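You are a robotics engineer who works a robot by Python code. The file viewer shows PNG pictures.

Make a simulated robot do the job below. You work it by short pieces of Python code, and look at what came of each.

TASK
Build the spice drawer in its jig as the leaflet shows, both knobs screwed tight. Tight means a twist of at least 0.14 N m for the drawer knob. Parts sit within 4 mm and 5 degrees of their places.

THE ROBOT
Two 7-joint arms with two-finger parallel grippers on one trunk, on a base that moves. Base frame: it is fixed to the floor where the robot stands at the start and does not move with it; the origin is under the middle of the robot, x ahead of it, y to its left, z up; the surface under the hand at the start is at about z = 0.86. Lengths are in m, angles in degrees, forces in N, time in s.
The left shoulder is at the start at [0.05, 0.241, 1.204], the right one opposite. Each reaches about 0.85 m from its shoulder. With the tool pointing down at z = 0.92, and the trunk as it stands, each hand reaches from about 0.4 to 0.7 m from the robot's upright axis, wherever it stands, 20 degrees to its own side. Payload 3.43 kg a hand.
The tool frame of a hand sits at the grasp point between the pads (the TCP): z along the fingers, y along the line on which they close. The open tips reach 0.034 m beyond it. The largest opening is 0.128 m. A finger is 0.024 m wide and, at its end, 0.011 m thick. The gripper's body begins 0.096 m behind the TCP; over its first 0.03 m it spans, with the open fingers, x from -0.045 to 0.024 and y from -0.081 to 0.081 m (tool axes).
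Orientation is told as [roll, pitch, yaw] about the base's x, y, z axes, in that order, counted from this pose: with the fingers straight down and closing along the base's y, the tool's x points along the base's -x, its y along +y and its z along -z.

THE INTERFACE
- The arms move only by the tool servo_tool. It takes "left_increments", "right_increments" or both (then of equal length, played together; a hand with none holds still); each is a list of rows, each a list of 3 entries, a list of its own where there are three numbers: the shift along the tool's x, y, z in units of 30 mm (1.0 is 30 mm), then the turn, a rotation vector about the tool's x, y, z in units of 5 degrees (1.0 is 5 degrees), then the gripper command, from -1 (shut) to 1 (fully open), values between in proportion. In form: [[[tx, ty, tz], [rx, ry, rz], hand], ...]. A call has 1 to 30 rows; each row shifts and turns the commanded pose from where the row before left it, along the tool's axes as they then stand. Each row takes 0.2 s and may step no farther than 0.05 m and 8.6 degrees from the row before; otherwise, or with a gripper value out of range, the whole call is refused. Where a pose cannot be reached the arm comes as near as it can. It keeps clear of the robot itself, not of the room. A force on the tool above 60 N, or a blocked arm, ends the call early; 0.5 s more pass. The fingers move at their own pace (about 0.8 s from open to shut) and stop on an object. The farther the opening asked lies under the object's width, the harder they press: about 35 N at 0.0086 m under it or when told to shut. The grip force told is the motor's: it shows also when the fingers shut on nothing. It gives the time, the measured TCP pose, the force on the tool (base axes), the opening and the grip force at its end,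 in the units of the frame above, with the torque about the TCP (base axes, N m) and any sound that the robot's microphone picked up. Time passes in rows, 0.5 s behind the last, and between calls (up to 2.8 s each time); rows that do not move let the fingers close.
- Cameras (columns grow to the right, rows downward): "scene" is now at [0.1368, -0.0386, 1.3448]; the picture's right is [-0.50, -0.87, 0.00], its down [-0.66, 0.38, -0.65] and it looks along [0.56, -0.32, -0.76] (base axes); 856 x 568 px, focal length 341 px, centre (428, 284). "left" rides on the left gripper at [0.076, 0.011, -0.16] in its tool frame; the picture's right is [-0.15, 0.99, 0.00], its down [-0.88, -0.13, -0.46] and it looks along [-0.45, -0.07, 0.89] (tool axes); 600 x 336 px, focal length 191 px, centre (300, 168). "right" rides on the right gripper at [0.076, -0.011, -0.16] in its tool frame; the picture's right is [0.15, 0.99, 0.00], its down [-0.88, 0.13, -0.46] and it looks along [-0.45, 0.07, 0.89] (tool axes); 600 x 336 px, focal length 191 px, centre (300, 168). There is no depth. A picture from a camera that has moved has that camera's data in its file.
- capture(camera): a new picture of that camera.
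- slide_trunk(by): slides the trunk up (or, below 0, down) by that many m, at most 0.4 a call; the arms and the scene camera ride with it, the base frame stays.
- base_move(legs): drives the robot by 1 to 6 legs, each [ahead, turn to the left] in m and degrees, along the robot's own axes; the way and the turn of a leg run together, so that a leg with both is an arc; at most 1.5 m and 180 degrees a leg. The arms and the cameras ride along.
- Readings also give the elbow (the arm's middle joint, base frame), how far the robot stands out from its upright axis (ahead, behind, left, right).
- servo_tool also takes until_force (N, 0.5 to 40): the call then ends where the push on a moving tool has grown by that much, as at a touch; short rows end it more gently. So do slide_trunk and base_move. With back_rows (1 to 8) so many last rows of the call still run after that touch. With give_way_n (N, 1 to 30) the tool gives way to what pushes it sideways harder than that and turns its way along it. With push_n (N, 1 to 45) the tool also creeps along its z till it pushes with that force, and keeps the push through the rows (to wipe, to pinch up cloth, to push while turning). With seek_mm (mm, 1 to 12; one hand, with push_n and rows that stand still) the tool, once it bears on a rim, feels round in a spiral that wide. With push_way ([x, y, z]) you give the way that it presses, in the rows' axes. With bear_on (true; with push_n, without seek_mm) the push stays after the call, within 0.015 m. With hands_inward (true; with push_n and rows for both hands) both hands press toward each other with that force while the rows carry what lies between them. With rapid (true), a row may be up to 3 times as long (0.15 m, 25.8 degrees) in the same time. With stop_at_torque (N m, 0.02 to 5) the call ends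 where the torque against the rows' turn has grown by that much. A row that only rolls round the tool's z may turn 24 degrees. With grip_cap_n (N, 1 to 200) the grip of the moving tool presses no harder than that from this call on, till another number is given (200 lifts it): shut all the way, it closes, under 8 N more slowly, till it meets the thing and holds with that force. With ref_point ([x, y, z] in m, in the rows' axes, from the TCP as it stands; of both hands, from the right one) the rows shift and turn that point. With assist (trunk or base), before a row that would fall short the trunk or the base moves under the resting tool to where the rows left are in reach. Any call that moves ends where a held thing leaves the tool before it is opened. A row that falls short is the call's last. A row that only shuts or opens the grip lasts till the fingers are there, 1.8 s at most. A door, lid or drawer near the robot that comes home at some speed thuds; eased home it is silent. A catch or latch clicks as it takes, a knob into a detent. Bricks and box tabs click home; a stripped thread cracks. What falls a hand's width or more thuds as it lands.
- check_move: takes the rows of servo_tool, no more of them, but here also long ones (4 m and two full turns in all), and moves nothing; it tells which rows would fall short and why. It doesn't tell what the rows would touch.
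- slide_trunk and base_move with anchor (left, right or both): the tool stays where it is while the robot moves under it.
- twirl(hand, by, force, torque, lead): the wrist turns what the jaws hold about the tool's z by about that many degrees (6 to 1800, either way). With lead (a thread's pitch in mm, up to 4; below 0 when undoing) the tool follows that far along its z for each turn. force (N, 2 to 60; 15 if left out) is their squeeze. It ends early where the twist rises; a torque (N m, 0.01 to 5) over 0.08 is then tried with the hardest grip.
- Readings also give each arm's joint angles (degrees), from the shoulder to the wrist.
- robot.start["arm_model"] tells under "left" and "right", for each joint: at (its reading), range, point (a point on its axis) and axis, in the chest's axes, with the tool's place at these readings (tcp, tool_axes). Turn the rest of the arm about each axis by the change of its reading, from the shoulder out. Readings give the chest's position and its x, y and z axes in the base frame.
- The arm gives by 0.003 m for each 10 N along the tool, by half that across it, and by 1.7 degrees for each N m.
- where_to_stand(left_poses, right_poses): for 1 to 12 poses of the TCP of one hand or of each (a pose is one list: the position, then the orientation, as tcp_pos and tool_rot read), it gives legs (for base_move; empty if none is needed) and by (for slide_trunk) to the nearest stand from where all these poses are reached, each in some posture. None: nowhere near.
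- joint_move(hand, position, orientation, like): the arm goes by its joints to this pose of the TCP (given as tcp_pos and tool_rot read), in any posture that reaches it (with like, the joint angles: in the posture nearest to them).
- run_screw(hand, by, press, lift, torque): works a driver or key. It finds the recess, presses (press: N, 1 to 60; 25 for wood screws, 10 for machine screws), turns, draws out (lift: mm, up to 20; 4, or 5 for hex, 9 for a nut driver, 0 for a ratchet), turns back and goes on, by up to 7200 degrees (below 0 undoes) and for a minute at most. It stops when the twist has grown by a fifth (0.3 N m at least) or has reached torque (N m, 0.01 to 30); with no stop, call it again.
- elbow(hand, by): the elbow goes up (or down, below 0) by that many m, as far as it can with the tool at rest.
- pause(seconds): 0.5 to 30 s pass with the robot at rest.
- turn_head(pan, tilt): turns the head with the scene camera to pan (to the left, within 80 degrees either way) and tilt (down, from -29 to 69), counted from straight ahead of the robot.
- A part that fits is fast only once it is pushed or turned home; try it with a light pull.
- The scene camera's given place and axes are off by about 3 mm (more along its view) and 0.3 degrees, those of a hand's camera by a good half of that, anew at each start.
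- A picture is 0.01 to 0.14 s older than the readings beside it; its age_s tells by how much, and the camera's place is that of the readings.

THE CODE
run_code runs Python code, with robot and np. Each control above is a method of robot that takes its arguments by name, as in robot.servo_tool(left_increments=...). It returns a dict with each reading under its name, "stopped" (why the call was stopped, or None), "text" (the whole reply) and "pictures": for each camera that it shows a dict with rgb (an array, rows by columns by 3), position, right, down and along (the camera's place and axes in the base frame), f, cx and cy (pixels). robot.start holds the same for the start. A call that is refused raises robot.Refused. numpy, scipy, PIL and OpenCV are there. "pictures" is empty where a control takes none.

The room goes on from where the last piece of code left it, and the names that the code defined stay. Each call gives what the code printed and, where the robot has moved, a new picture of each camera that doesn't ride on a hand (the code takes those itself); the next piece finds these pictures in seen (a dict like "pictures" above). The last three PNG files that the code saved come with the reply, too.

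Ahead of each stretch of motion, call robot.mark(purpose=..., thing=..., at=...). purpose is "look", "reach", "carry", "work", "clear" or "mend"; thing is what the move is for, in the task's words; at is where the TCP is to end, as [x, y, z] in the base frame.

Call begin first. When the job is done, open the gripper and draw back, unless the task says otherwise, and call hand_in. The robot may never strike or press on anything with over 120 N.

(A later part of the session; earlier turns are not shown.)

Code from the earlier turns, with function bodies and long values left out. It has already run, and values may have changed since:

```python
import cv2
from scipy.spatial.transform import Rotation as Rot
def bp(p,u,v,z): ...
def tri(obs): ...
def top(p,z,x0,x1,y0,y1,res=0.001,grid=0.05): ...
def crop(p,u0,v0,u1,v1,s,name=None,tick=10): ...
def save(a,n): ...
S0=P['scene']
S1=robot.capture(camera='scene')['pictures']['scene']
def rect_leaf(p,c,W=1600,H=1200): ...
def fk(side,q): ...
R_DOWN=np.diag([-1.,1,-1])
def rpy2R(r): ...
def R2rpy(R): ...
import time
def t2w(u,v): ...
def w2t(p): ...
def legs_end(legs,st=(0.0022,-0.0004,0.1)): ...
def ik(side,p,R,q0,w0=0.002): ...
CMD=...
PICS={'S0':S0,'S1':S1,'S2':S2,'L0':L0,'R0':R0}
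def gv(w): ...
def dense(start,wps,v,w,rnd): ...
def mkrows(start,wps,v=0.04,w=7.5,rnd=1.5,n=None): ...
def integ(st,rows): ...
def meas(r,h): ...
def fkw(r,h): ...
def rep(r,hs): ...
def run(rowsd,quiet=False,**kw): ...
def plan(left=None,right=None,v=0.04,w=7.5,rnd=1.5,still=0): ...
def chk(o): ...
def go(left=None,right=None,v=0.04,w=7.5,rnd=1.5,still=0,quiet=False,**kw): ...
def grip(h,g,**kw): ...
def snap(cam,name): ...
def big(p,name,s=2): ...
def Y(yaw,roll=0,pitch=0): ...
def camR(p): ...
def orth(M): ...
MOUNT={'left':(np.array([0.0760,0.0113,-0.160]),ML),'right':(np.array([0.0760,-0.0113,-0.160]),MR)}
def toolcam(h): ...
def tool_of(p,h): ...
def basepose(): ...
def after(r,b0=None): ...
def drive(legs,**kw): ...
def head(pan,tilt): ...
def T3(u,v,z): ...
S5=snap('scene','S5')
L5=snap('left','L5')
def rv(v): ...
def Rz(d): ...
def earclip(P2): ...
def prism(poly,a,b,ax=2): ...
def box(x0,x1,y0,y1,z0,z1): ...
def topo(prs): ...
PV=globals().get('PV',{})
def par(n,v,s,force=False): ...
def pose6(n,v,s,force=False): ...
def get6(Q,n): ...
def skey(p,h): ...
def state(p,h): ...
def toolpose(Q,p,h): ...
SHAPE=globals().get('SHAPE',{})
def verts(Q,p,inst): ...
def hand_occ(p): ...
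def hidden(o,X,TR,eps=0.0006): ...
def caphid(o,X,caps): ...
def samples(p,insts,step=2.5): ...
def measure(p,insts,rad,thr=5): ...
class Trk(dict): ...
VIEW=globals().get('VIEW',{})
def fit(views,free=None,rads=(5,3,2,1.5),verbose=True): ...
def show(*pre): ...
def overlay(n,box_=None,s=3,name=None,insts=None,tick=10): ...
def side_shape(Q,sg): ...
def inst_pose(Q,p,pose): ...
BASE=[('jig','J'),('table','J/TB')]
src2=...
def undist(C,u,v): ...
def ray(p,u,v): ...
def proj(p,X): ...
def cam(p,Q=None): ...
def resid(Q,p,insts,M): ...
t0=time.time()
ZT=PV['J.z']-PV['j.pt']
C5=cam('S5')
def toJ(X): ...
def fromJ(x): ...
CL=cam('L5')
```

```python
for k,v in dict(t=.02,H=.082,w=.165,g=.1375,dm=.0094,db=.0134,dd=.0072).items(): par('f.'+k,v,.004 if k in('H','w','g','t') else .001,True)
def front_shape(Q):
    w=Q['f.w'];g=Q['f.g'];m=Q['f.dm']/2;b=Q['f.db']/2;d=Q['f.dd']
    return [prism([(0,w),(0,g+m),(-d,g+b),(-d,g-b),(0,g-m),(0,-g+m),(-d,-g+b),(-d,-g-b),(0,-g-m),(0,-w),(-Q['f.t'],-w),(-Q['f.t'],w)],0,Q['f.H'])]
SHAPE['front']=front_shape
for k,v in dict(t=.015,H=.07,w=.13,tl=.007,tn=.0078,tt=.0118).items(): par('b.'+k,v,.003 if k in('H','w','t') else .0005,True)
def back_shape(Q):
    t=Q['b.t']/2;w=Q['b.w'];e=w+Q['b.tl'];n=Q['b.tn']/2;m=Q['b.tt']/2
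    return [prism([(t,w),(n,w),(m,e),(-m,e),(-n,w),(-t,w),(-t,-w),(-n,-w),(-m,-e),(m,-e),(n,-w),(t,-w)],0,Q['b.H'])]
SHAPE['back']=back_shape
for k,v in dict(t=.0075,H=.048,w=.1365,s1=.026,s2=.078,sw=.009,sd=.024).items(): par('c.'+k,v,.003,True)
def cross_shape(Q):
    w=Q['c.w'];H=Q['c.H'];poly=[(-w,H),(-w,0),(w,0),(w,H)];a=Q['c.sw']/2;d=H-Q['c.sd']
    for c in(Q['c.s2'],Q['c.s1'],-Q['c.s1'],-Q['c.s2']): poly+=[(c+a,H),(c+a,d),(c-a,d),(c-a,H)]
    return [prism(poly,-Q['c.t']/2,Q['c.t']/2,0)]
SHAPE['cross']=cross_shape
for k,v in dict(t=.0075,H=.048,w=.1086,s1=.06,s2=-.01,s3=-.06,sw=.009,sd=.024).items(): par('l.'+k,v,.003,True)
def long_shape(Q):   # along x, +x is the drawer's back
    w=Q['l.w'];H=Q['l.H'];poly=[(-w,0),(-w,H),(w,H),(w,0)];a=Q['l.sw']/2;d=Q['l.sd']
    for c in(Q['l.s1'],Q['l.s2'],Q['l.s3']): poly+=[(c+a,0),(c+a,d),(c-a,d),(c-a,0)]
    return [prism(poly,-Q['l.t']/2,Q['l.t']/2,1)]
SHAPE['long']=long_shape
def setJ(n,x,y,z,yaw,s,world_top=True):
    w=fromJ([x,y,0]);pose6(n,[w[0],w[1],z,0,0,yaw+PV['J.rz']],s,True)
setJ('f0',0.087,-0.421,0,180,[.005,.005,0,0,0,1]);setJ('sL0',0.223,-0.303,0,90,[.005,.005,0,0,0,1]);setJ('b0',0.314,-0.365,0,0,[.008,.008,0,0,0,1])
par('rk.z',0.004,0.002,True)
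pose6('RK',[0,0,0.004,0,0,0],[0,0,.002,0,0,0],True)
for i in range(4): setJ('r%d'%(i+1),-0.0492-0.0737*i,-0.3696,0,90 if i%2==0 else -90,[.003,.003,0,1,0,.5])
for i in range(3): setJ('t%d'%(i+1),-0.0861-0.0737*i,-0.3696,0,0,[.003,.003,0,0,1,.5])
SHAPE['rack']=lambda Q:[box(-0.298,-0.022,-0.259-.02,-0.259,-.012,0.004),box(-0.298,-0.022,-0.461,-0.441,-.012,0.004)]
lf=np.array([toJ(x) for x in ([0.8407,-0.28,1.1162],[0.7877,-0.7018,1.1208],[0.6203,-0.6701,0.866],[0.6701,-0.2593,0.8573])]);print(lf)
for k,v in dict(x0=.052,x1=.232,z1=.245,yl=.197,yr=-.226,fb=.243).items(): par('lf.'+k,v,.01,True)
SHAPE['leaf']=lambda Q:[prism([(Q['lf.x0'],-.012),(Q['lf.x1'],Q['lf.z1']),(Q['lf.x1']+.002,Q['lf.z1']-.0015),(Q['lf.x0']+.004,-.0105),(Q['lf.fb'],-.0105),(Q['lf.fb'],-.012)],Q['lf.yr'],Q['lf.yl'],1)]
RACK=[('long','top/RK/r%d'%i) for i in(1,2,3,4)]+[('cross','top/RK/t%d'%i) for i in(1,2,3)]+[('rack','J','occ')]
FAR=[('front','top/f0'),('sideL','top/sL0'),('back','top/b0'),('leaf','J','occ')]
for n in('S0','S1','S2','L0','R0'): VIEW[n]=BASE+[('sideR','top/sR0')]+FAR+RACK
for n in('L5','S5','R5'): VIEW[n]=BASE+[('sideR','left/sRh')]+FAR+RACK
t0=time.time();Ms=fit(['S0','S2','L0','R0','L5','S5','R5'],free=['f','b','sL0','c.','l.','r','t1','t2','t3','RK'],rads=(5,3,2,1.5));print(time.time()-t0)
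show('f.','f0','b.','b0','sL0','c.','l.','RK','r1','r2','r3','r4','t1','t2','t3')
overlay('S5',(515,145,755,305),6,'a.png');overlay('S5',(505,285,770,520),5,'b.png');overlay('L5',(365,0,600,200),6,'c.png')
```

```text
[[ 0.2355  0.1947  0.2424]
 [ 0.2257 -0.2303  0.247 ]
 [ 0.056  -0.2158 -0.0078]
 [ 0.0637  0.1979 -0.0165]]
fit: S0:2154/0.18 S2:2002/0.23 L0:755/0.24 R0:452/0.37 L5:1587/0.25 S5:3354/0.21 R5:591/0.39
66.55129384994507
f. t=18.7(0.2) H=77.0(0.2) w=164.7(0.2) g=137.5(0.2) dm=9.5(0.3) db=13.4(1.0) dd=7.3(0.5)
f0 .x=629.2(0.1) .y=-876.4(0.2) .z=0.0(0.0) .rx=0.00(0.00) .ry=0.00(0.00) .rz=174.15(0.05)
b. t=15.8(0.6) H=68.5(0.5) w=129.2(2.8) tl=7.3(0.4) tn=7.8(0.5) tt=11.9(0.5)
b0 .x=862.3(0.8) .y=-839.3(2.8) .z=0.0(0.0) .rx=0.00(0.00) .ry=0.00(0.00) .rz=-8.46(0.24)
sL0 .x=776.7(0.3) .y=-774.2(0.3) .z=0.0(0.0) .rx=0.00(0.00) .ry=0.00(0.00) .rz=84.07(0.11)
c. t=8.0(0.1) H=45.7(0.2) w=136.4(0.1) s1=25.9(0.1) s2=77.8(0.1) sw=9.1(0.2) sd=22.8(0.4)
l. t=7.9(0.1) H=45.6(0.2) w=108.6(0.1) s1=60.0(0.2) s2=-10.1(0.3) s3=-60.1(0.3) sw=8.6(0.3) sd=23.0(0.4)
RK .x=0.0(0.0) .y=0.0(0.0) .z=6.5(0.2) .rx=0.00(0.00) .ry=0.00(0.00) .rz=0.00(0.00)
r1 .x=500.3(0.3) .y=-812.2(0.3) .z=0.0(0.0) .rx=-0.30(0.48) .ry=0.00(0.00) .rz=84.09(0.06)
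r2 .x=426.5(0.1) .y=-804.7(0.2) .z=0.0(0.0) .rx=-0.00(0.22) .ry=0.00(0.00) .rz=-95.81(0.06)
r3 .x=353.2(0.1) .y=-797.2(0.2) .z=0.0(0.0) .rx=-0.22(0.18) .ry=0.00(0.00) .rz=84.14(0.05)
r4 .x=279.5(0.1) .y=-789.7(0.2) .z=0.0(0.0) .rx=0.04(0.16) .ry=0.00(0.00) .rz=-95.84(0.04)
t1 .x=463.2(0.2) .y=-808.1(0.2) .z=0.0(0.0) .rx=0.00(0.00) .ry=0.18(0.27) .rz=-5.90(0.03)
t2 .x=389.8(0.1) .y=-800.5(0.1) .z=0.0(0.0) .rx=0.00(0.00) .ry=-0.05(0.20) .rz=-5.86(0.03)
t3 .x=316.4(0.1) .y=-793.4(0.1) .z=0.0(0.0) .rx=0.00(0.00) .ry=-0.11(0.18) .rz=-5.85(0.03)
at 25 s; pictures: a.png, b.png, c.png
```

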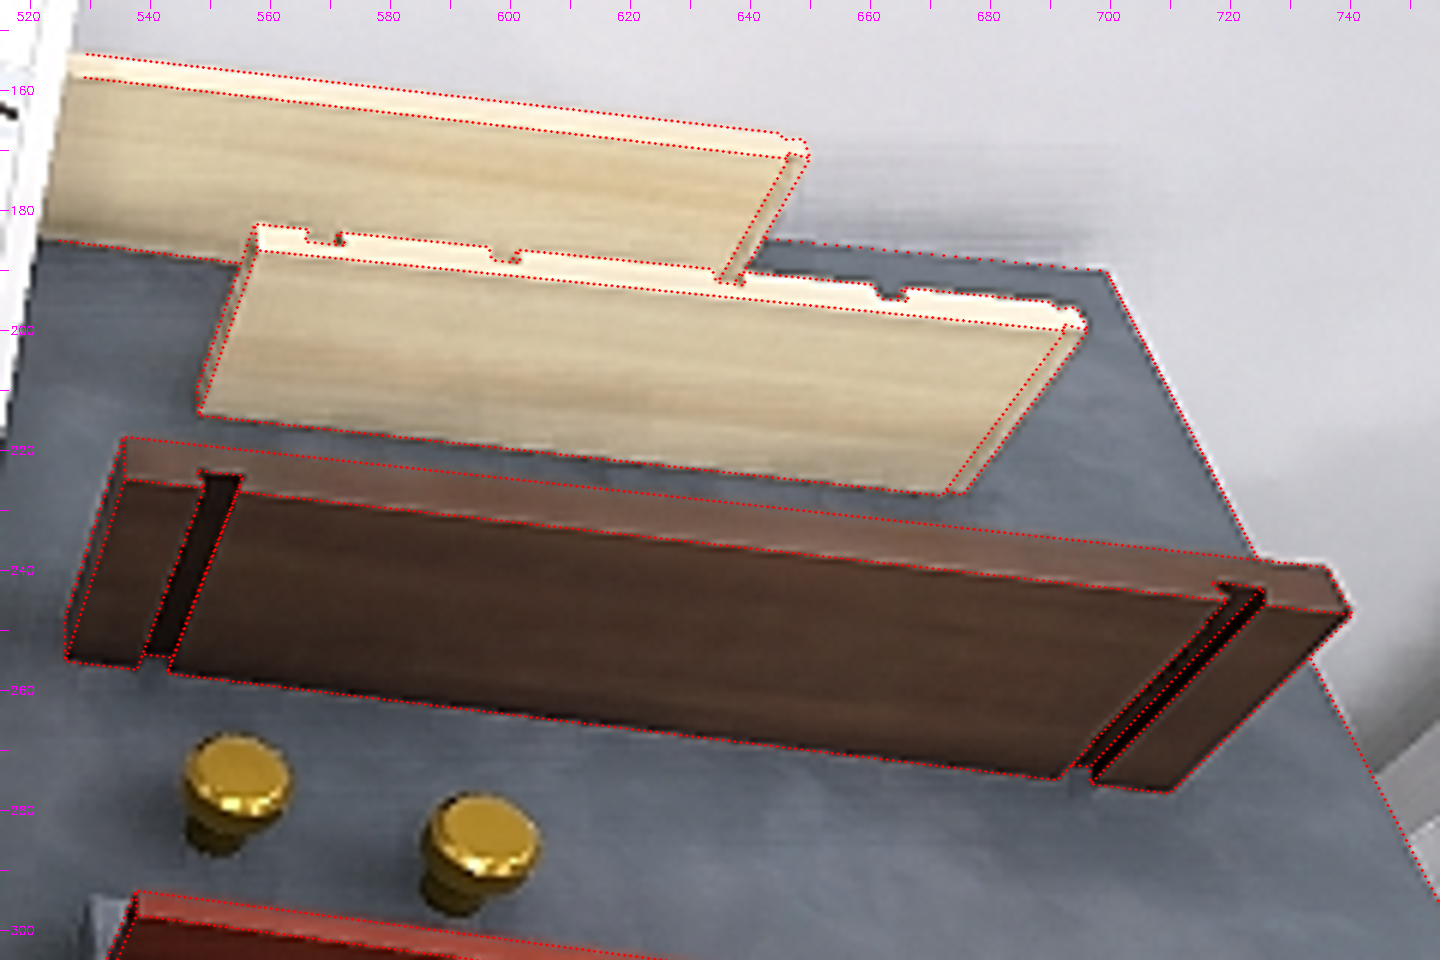

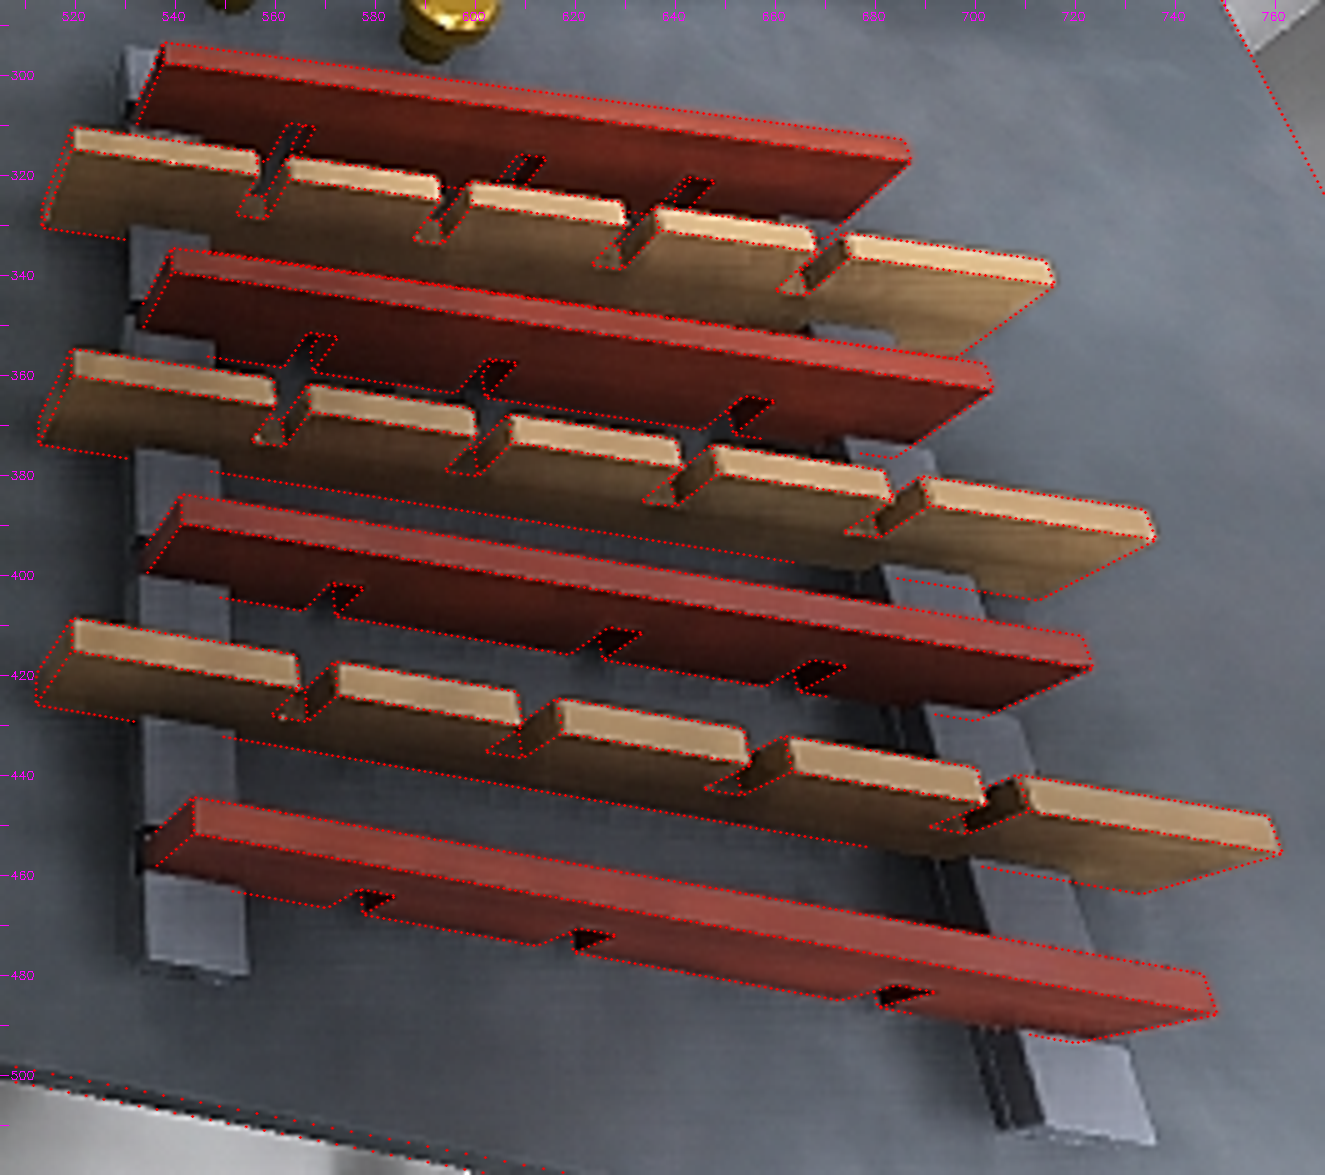

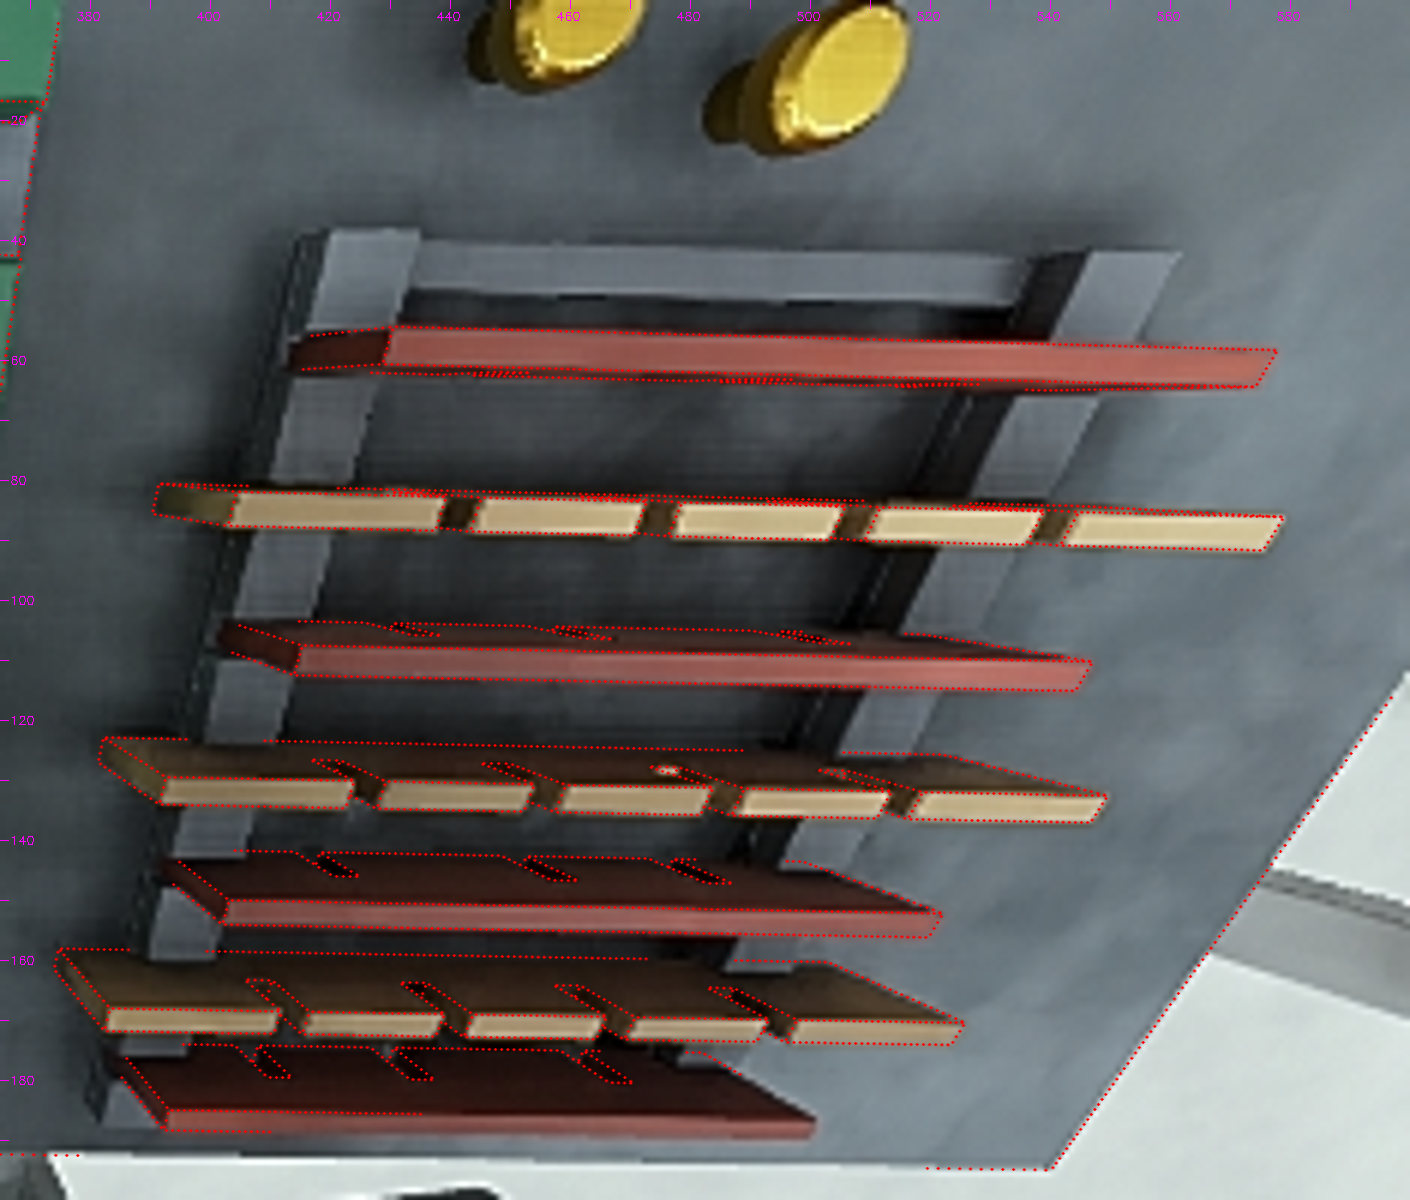

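```python
def Jpose(x,y,z,yaw=0,rx=0,ry=0):
    t,R=get6(PV,'J');return t+R@np.array([x,y,z]),R@Rz(yaw)@rv([rx,ry,0])
def tool_for(inh,tw,Rw):
    t,R=get6(PV,inh);U=Rw@R.T
    return tw-U@t,U@R_DOWN
def eul(R): return Rot.from_matrix(R).as_euler('xyz',degrees=True)
def inJ(n,pose):
    t,R=inst_pose(PV,PICS[n],pose);tj,Rj=get6(PV,'J');return np.round(toJ(t)*1e3,2),np.round(eul(Rj.T@R),2)
def sync(h,n):
    t,R=toolpose(PV,PICS[n],h)
    print('sync',h,'true-cmd',np.round((t-CMD[h][0])*1e3,2),np.round(np.degrees(Rot.from_matrix(R@CMD[h][1].T).as_rotvec()),2))
    CMD[h][0],CMD[h][1]=t,R
CNT=[10]
def look(cams,insts,free,rads=(3,2,1.5),extra=(),mask=None):
    CNT[0]+=1;ns=[]
    for c in cams:
        n={'scene':'S','left':'L','right':'R'}[c]+str(CNT[0]);p=snap(c,n);ns.append(n);VIEW[n]=list(insts)
    for n in ns:
        if n[0]=='S': PICS[n]['mask']=chestmask(PICS[n])
    keys=[state(PICS[ns[0]],h) for h in('left','right')]
    if free is not None: fit(ns+list(extra),free=list(free)+keys,rads=rads)
    return ns
def chestmask(p):
    b=np.array(p['rd']['robot x, y, heading']);c=np.array(p['rd']['chest position'])
    # outline of the chest's top as seen from the head, from the first pictures
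    pts=np.array(CH)@Rz(b[2]).T+c;C=cam(p);uv=proj(C,pts[(pts-C['position'])@C['along']>0.01])
    if len(uv)<3: return []
    return [cv2.convexHull(np.float32(np.r_[uv,uv+[0,3000]]))[:,0].tolist()]
ch=[bp(S0,*uv,1.27)-[0.0006,0,1.2031] for uv in [(280,562),(380,483),(500,405),(660,318),(760,288),(856,285)]];print(np.round(ch,3))
ch1=[bp(S1,*uv,1.27)-[0.0006,0,1.2031] for uv in [(225,568),(330,428),(400,365),(440,350),(560,350)]];print(np.round(ch1,3))
print(Rz(-3.6)@(bp(S5,428,524,1.27)-S5['rd']['chest position']))
CH=[list(x) for x in ch1]+[[x[0],-x[1],x[2]] for x in ch1]
for n in('S0','S5'): print(chestmask(PICS[n]))
sync('left','L5');sync('right','R5')
pt,Rt=tool_for('sRh',*Jpose(-0.002,-0.1378,0.028))
print(pt,R2rpy(Rt))
robot.mark(purpose='carry',thing='right side panel',at=(pt-[0,0,0.028]).tolist())
wp=[(pt+[0,0,0.035],Rt,-1),(pt,Rt,-1,0.02)]
print(chk(plan(left=wp)))
r=go(left=wp,v=0.03)
ns=look(['left','scene'],BASE+[('sideR','left/sRh')],['sRh'],extra=['L5','S5'])
print(inJ(ns[0],'left/sRh'));sync('left',ns[0]);show('sRh')
overlay(ns[0],(180,0,400,220),5,'a.png');overlay(ns[1],(380,230,520,440),5,'b.png')
```

```text
[[ 0.15  -0.017  0.067]
 [ 0.152 -0.037  0.067]
 [ 0.153 -0.066  0.067]
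 [ 0.15  -0.118  0.067]
 [ 0.142 -0.151  0.067]
 [ 0.129 -0.176  0.067]]
[[ 0.154 -0.089  0.067]
 [ 0.153 -0.126  0.067]
 [ 0.144 -0.157  0.067]
 [ 0.133 -0.169  0.067]
 [ 0.09  -0.187  0.067]]
[ 0.1495 -0.0007  0.0672]
[[[1061.9261474609375, 3375.020263671875], [-3127.283447265625, 5607.431640625], [-3127.283447265625, 2607.431884765625], [-1056.906494140625, 1320.4102783203125], [560.6015014648438, 349.9632263183594], [662.8465576171875, 295.409423828125], [755.8744506835938, 275.27301025390625], [819.065673828125, 283.6022644042969], [1061.9261474609375, 375.0201416015625]]]
[[[3286.109130859375, 4621.91796875], [-2434.466552734375, 4593.63525390625], [-2434.466552734375, 1593.6351318359375], [-762.2188110351562, 649.6414794921875], [-540.1346435546875, 552.295166015625], [-282.1448669433594, 489.4555969238281], [-65.58199310302734, 479.713623046875], [907.2417602539062, 481.67498779296875], [1124.8636474609375, 492.32958984375], [1383.3236083984375, 556.54150390625], [1605.1568603515625, 655.4713745117188], [3286.109130859375, 1621.9180908203125]]]
sync left true-cmd [ 0.62 -0.78  0.99] [-0.1   0.05  0.24]
sync right true-cmd [ 1.05 -1.12 -0.38] [-0.05  0.05  0.05]
[ 0.4577 -0.575   0.9699] [ -0.0669   0.1504 174.0664]
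every row is in reach
left t 26.5 p [ 0.4586 -0.5775  0.9683] rot [0.2, 0.0, 174.1] p-cmd [ 0.9 -2.5 -1.6] drot [-0.25  0.18  0.03] fk-cmd [ 0.2 -2.3 -0.4] 
   F [1.3, 0.4, -2.1] T [0.02, -0.05, 0.03] w 0.0145 35.1 q [93.6, 6.2, -93.5, 90.1, 93.7, -86.9, -105.9]
   NOTE None ["left joints allow a turn about the tool's z of: [60.0, -280.0]"]
fit: L11:670/0.34 S11:892/0.21 L5:1593/0.25 S5:3349/0.21
(array([  -2.06, -139.06,   27.8 ]), array([-0.11,  0.15, -0.05]))
sync left true-cmd [ 0.08 -0.98  0.13] [-0.15  0.2  -0.  ]
sRh .x=-113.3(0.1) .y=-0.0(0.1) .z=-68.3(0.3) .rx=-0.01(0.06) .ry=0.12(0.09) .rz=180.05(0.02)
at 26 s; pictures: scene, a.png, b.png
```

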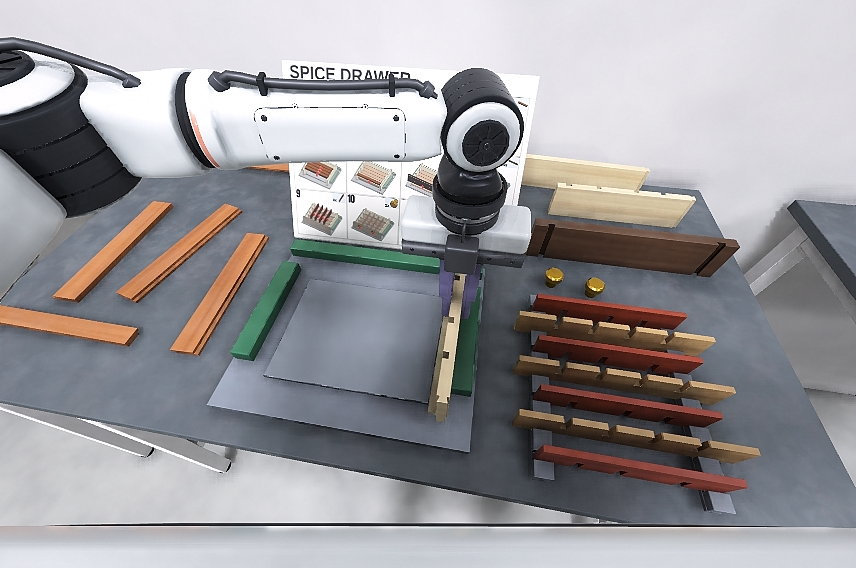

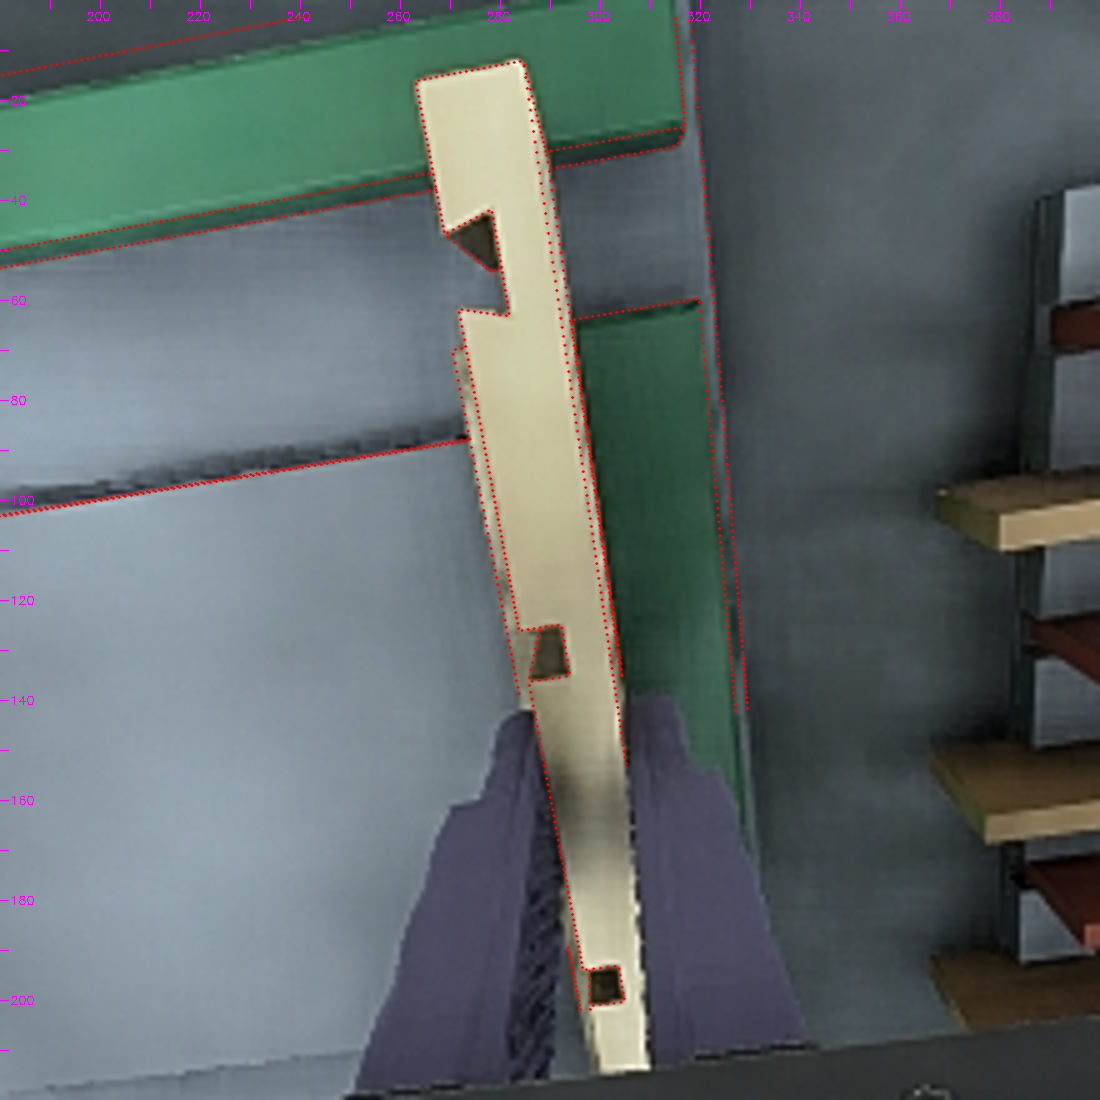

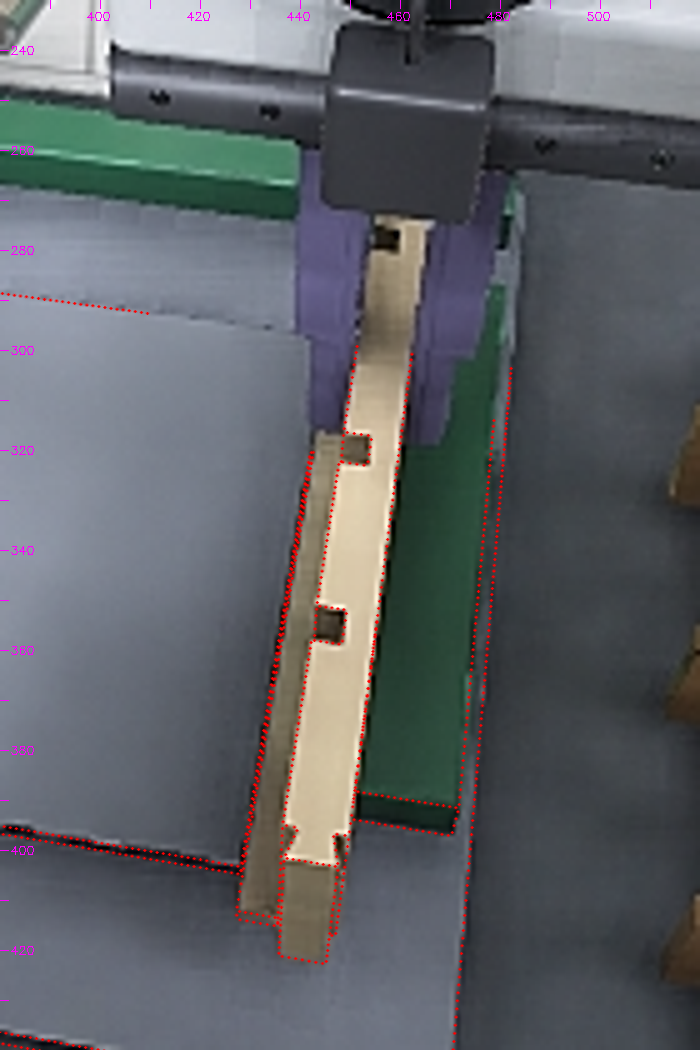

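```python
par('j.bt',0.025,0.003,True);par('j.pb',0.028,0.003,True)
SHAPE['jig']=lambda Q:[box(-Q['j.pf'],Q['j.pb'],-Q['j.pw'],Q['j.pw'],-Q['j.pt'],0),box(-Q['j.qf'],-Q['j.qb'],-Q['j.qw'],Q['j.qw'],0,Q['j.qt']),
  box(0,Q['j.bt'],-Q['j.bw'],Q['j.bw'],0,Q['j.rh']),box(-Q['j.sf'],-Q['j.sb'],Q['j.si'],Q['j.si']+Q['j.rt'],0,Q['j.rh']),box(-Q['j.sf'],-Q['j.sb'],-Q['j.si']-Q['j.rt'],-Q['j.si'],0,Q['j.rh'])]
CH=[[0.15,y,0.067] for y in(-.1,-.06,-.02,.02,.06,.1)]+[list(x) for x in ch1[2:]]+[[x[0],-x[1],x[2]] for x in ch1[2:]]
PICS['S11']['mask']=S5['mask']
for n in('L11','S11'): VIEW[n]=BASE+[('sideR','left/sRh')]+RACK
t0=time.time();fit(['S0','S2','L0','R0','L1','L2','L3','S4','L4','L5','S5','R5','L11','S11'],rads=(2,1.5));print(time.time()-t0)
show('m_scene','m_left','m_right','J.','j.','s.','sRh')
print(inJ('L11','left/sRh'));sync('left','L11')
def slow(h,p,R,g,step=0.004,still=0,**kw):
    n=max(1,int(np.ceil(np.linalg.norm(p-CMD[h][0])/step)))
    rows=mkrows(CMD[h],[(p,R,g)],rnd=0,n=n)+[[[0,0,0],[0,0,0],g]]*still
    return run({h:rows},**kw)
p1,R1=tool_for('sRh',*Jpose(-0.002,-0.1378,0.022))
p2,R2=tool_for('sRh',*Jpose(-0.002,-0.1378,-0.002))
rows=mkrows(CMD['left'],[(p1,R1,-1),(p2,R2,-1)],v=0.004,rnd=0)
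r=run({'left':rows},until_force=3)
ns=look(['left','scene'],BASE+[('sideR','left/sRh')],[])
print(inJ(ns[0],'left/sRh'));sync('left',ns[0])
overlay(ns[0],(180,0,400,220),5,'a.png');overlay(ns[1],(380,230,520,440),5,'b.png')
```

```text
fit: S0:2154/0.16 S2:1936/0.23 L0:761/0.21 R0:448/0.30 L1:147/0.17 L2:136/0.19 L3:138/0.23 S4:1379/0.25 L4:786/0.18 L5:1565/0.23 S5:3349/0.19 R5:583/0.35 L11:1632/0.21 S11:2364/0.18
63.781503438949585
m_scene .x=0.9(0.2) .y=0.1(0.8) .z=-2.9(0.8) .rx=0.15(0.01) .ry=-0.04(0.01) .rz=-0.07(0.01) .f=1000.0(0.7) .k=0.0(0.2)
m_left .x=0.2(0.2) .y=-0.3(0.6) .z=-3.7(1.0) .rx=0.12(0.04) .ry=0.20(0.03) .rz=0.01(0.03) .f=1000.0(1.1) .k=0.0(0.5)
m_right .x=-1.1(0.6) .y=2.7(0.9) .z=-5.9(1.1) .rx=0.04(0.08) .ry=0.21(0.06) .rz=0.11(0.05) .f=1000.0(1.6) .k=0.0(0.8)
J. x=586.7(0.2) y=-449.7(0.1) z=875.3(1.2) rx=0.00(0.00) ry=0.00(0.00) rz=-5.81(0.02)
j. pf=281.0(0.1) pb=28.0(3.0) pw=179.7(0.1) pt=12.4(0.1) qf=230.6(0.2) qb=52.1(0.1) qw=118.7(0.1) qt=6.2(0.1) rh=20.5(0.1) rt=28.2(0.1) bw=174.9(0.1) sf=210.6(0.1) sb=30.7(0.1) si=146.4(0.1) bt=24.5(0.1)
s. t=14.7(0.1) H=69.4(0.1) L=249.5(0.2) tl=7.1(0.1) tn=7.8(0.7) tt=11.9(0.2) d0=22.4(0.1) dm=9.4(0.2) db=13.3(0.3) dd=7.2(0.1) g1=80.0(0.1) g2=150.0(0.2) g3=200.1(0.1) gw=8.9(0.2) gd=7.2(0.1) lb=30.6(0.3) lw=10.4(0.1) lh=6.3(0.3)
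sRh .x=-113.5(0.2) .y=-0.2(0.2) .z=-66.9(1.2) .rx=-0.05(0.06) .ry=0.16(0.08) .rz=180.10(0.04)
(array([  -2.1 , -138.94,   27.73]), array([-0.16,  0.15, -0.  ]))
sync left true-cmd [-0.04 -0.11 -0.04] [-0.01 -0.04  0.02]
left t 28.8 p [ 0.4591 -0.575   0.9424] rot [-0.3, 0.1, 174.1] p-cmd [1.4 0.1 2.5] drot [0.25 0.03 0.01] fk-cmd [ 1.4 -0.3  2.5] 
   F [0.2, 0.4, -2.7] T [0.01, 0.0, 0.0] w 0.0145 35.1 q [91.0, 6.2, -95.4, 90.1, 90.7, -84.9, -105.6]
   NOTE stopped in row 8 (left hand): the force on the tool changed by as much as was asked; the commanded pose now lies on the row's line, as far along as the tool got ["left joints allow a turn about the tool's z of: [60.0, -280.0]", "stopped in row 8 (left hand): the force on the tool changed by as much as was asked; the commanded pose now lies on the row's line, as far along as the tool got"]
fit: L12:721/0.29 S12:966/0.20
(array([  -1.52, -136.56,    0.39]), array([ 0.19, -0.04,  0.05]))
sync left true-cmd [-0.86  0.72 -0.16] [-0.07 -0.09  0.04]
at 29 s; pictures: scene, a.png, b.png
```

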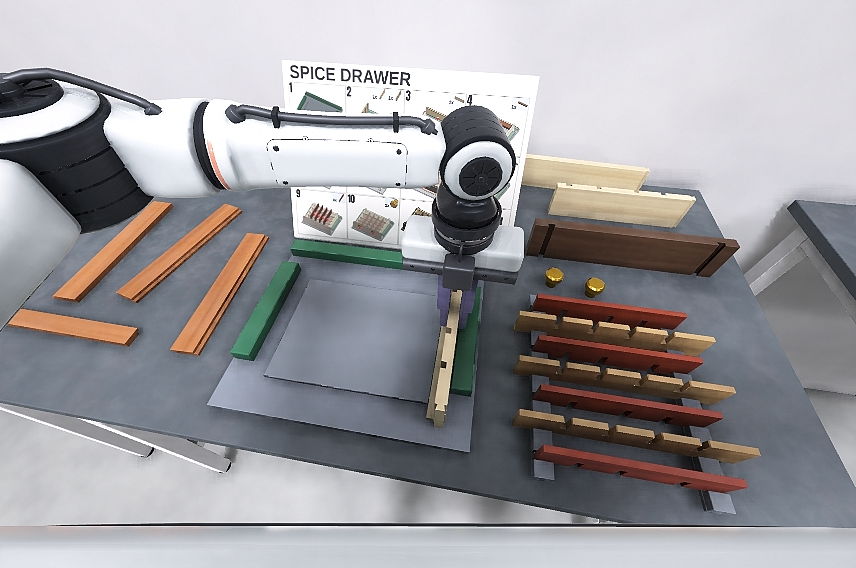

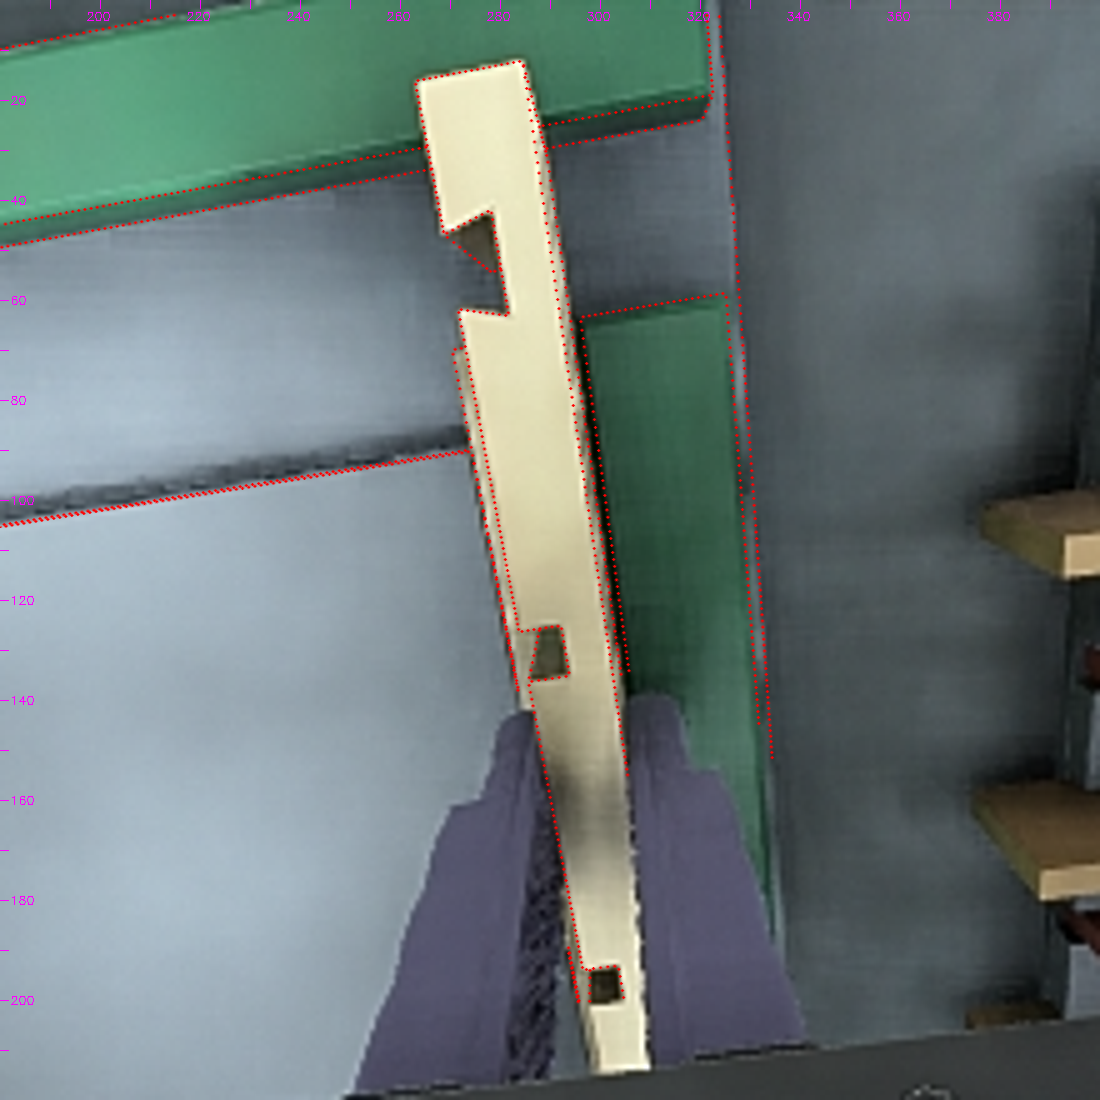

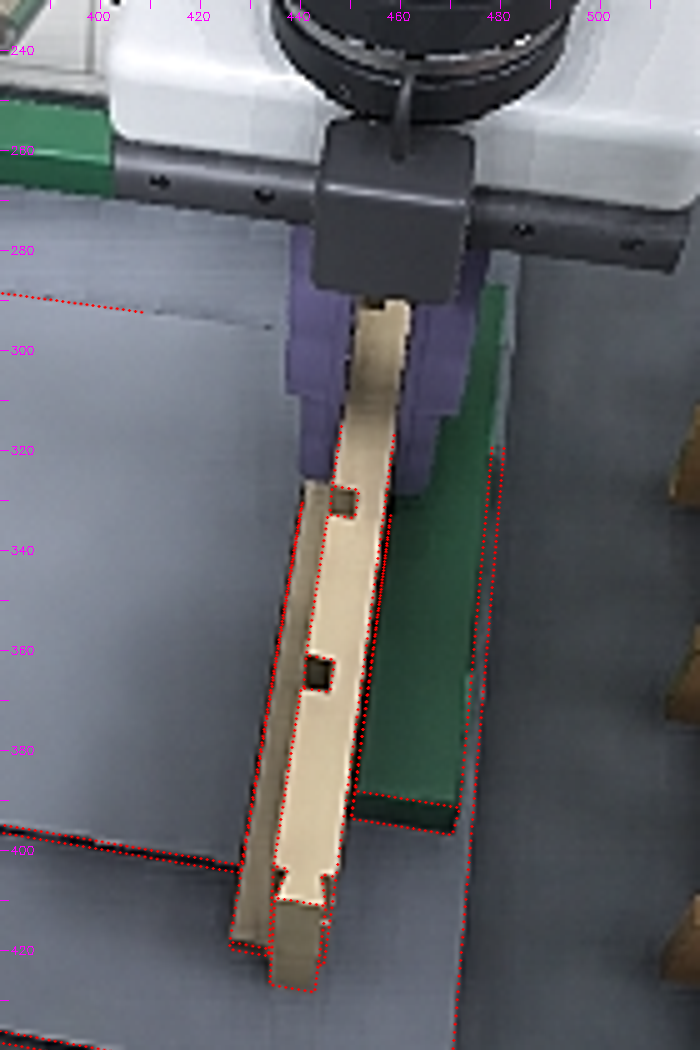

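```python
p1,R1=tool_for('sRh',*Jpose(-0.001,-0.1377,0.0002))
p2,R2=tool_for('sRh',*Jpose(0.0015,-0.1377,0.0002))
rows=mkrows(CMD['left'],[(p1,R1,-1),(p2,R2,-1)],v=0.001,rnd=0)+[[[0,0,0],[0,0,0],-1]]
r=run({'left':rows},until_force=2.5)
ns=look(['left','scene'],BASE+[('sideR','left/sRh')],[])
print(inJ(ns[0],'left/sRh'));sync('left',ns[0])
```

```text
left t 30.1 p [ 0.4605 -0.577   0.9404] rot [-0.3, 0.0, 174.1] p-cmd [-0.7 -1.6 -1.7] drot [0.26 0.13 0.01] fk-cmd [-1.1 -1.4 -0.3] 
   F [1.1, 0.5, 1.5] T [0.07, 0.29, -0.11] w 0.0145 34.9 q [90.9, 5.9, -95.4, 89.6, 90.7, -84.9, -105.9]
   NOTE stopped in row 4 (left hand): the force on the tool changed by as much as was asked; the commanded pose now lies on the row's line, as far along as the tool got ["left joints allow a turn about the tool's z of: [60.0, -280.0]", "stopped in row 4 (left hand): the force on the tool changed by as much as was asked; the commanded pose now lies on the row's line, as far along as the tool got"]
fit: L13:699/0.29 S13:912/0.21
(array([  -0.39, -137.75,   -0.29]), array([0.2 , 0.04, 0.02]))
sync left true-cmd [-1.15  1.46  1.32] [-0.06 -0.11  0.01]
at 30 s; pictures: scene
```

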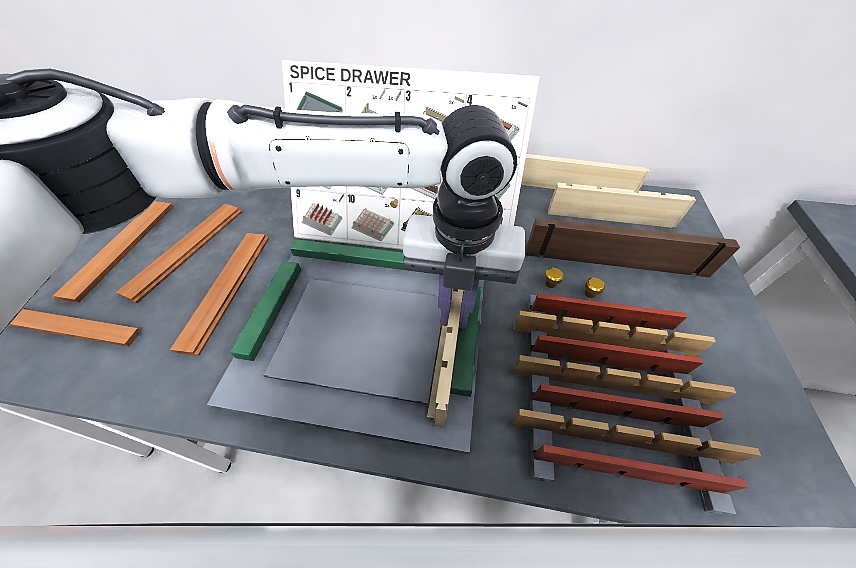

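```python
def rob(x,y,z):
    b=basepose();return Rz(b[2])@np.array([x,y,0])+[b[0],b[1],z]
t,R=inst_pose(PV,PICS['L13'],'left/sRh');tj,Rj=get6(PV,'J')
pose6('sR',[-0.0004,-0.13775,0,0,0,0.02],[.001,.001,0,0,0,.3],True)
p0,Rc=CMD['left'][0].copy(),CMD['left'][1].copy()
park=rob(0.33,0.27,1.13)
robot.mark(purpose='clear',thing='right side panel',at=park.tolist())
r=grip('left',gv(0.035),quiet=True)
wp=[(p0+[0,0,0.07],Rc,gv(0.04),0.025),(p0+[0,0.04,0.13],Rc,gv(0.05)),(park,Y(basepose()[2]-120),gv(0.06))]
print(chk(plan(left=wp)))
r=go(left=wp)
ns=look(['left','scene'],BASE+[('sideR','J/sR')]+RACK+FAR,['sR.']);show('sR.');sync('left',ns[0])
for n,uvs in (('S2',[(200,347),(290,350)]),('S5',[(805,388),(850,393)]),('R5',[(170,129),(200,140)]),('L0',[(427,166),(445,166)])):
    for uv in uvs: print(n,toJ(bp(cam(n),*uv,0.0)))
big(PICS[ns[0]],'a.png');crop(PICS[ns[1]],275,55,545,265,5,'b.png');crop(S5,690,170,856,420,4,'c.png')
```

```text
every row is in reach
left t 34.6 p [ 0.3574 -0.2673  1.1282] rot [0.4, 0.0, -116.5] p-cmd [-0.7  2.7 -1.8] drot [-0.18 -0.36 -0.1 ] fk-cmd [0.  2.  0.2] 
   F [-0.7, -0.7, 0.2] T [0.0, 0.0, 0.05] w 0.0594 0.1 q [114.4, 65.6, -83.1, 122.9, 115.0, -107.9, -58.0]
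   NOTE None ["left joints allow a turn about the tool's z of: [110.0, -230.0]"]
fit: L14:427/0.20 S14:3161/0.18
sR. x=-0.3(0.2) y=-138.0(0.2) z=0.0(0.0) rx=0.00(0.00) ry=0.00(0.00) rz=-0.07(0.06)
sync left true-cmd [-0.79  2.67 -0.24] [-0.18 -0.37 -0.03]
S2 [ 0.3812  1.5425 -0.8753]
S2 [ 0.3937  1.1101 -0.8753]
S5 [ 0.3804 -1.5618 -0.8753]
S5 [ 0.3877 -1.7292 -0.8753]
R5 [ 0.3767 -1.3215 -0.8753]
R5 [ 0.3952 -1.1155 -0.8753]
L0 [ 0.3863  1.3929 -0.8753]
L0 [ 0.393   1.5367 -0.8753]
at 35 s; pictures: scene, a.png, b.png, c.png
```

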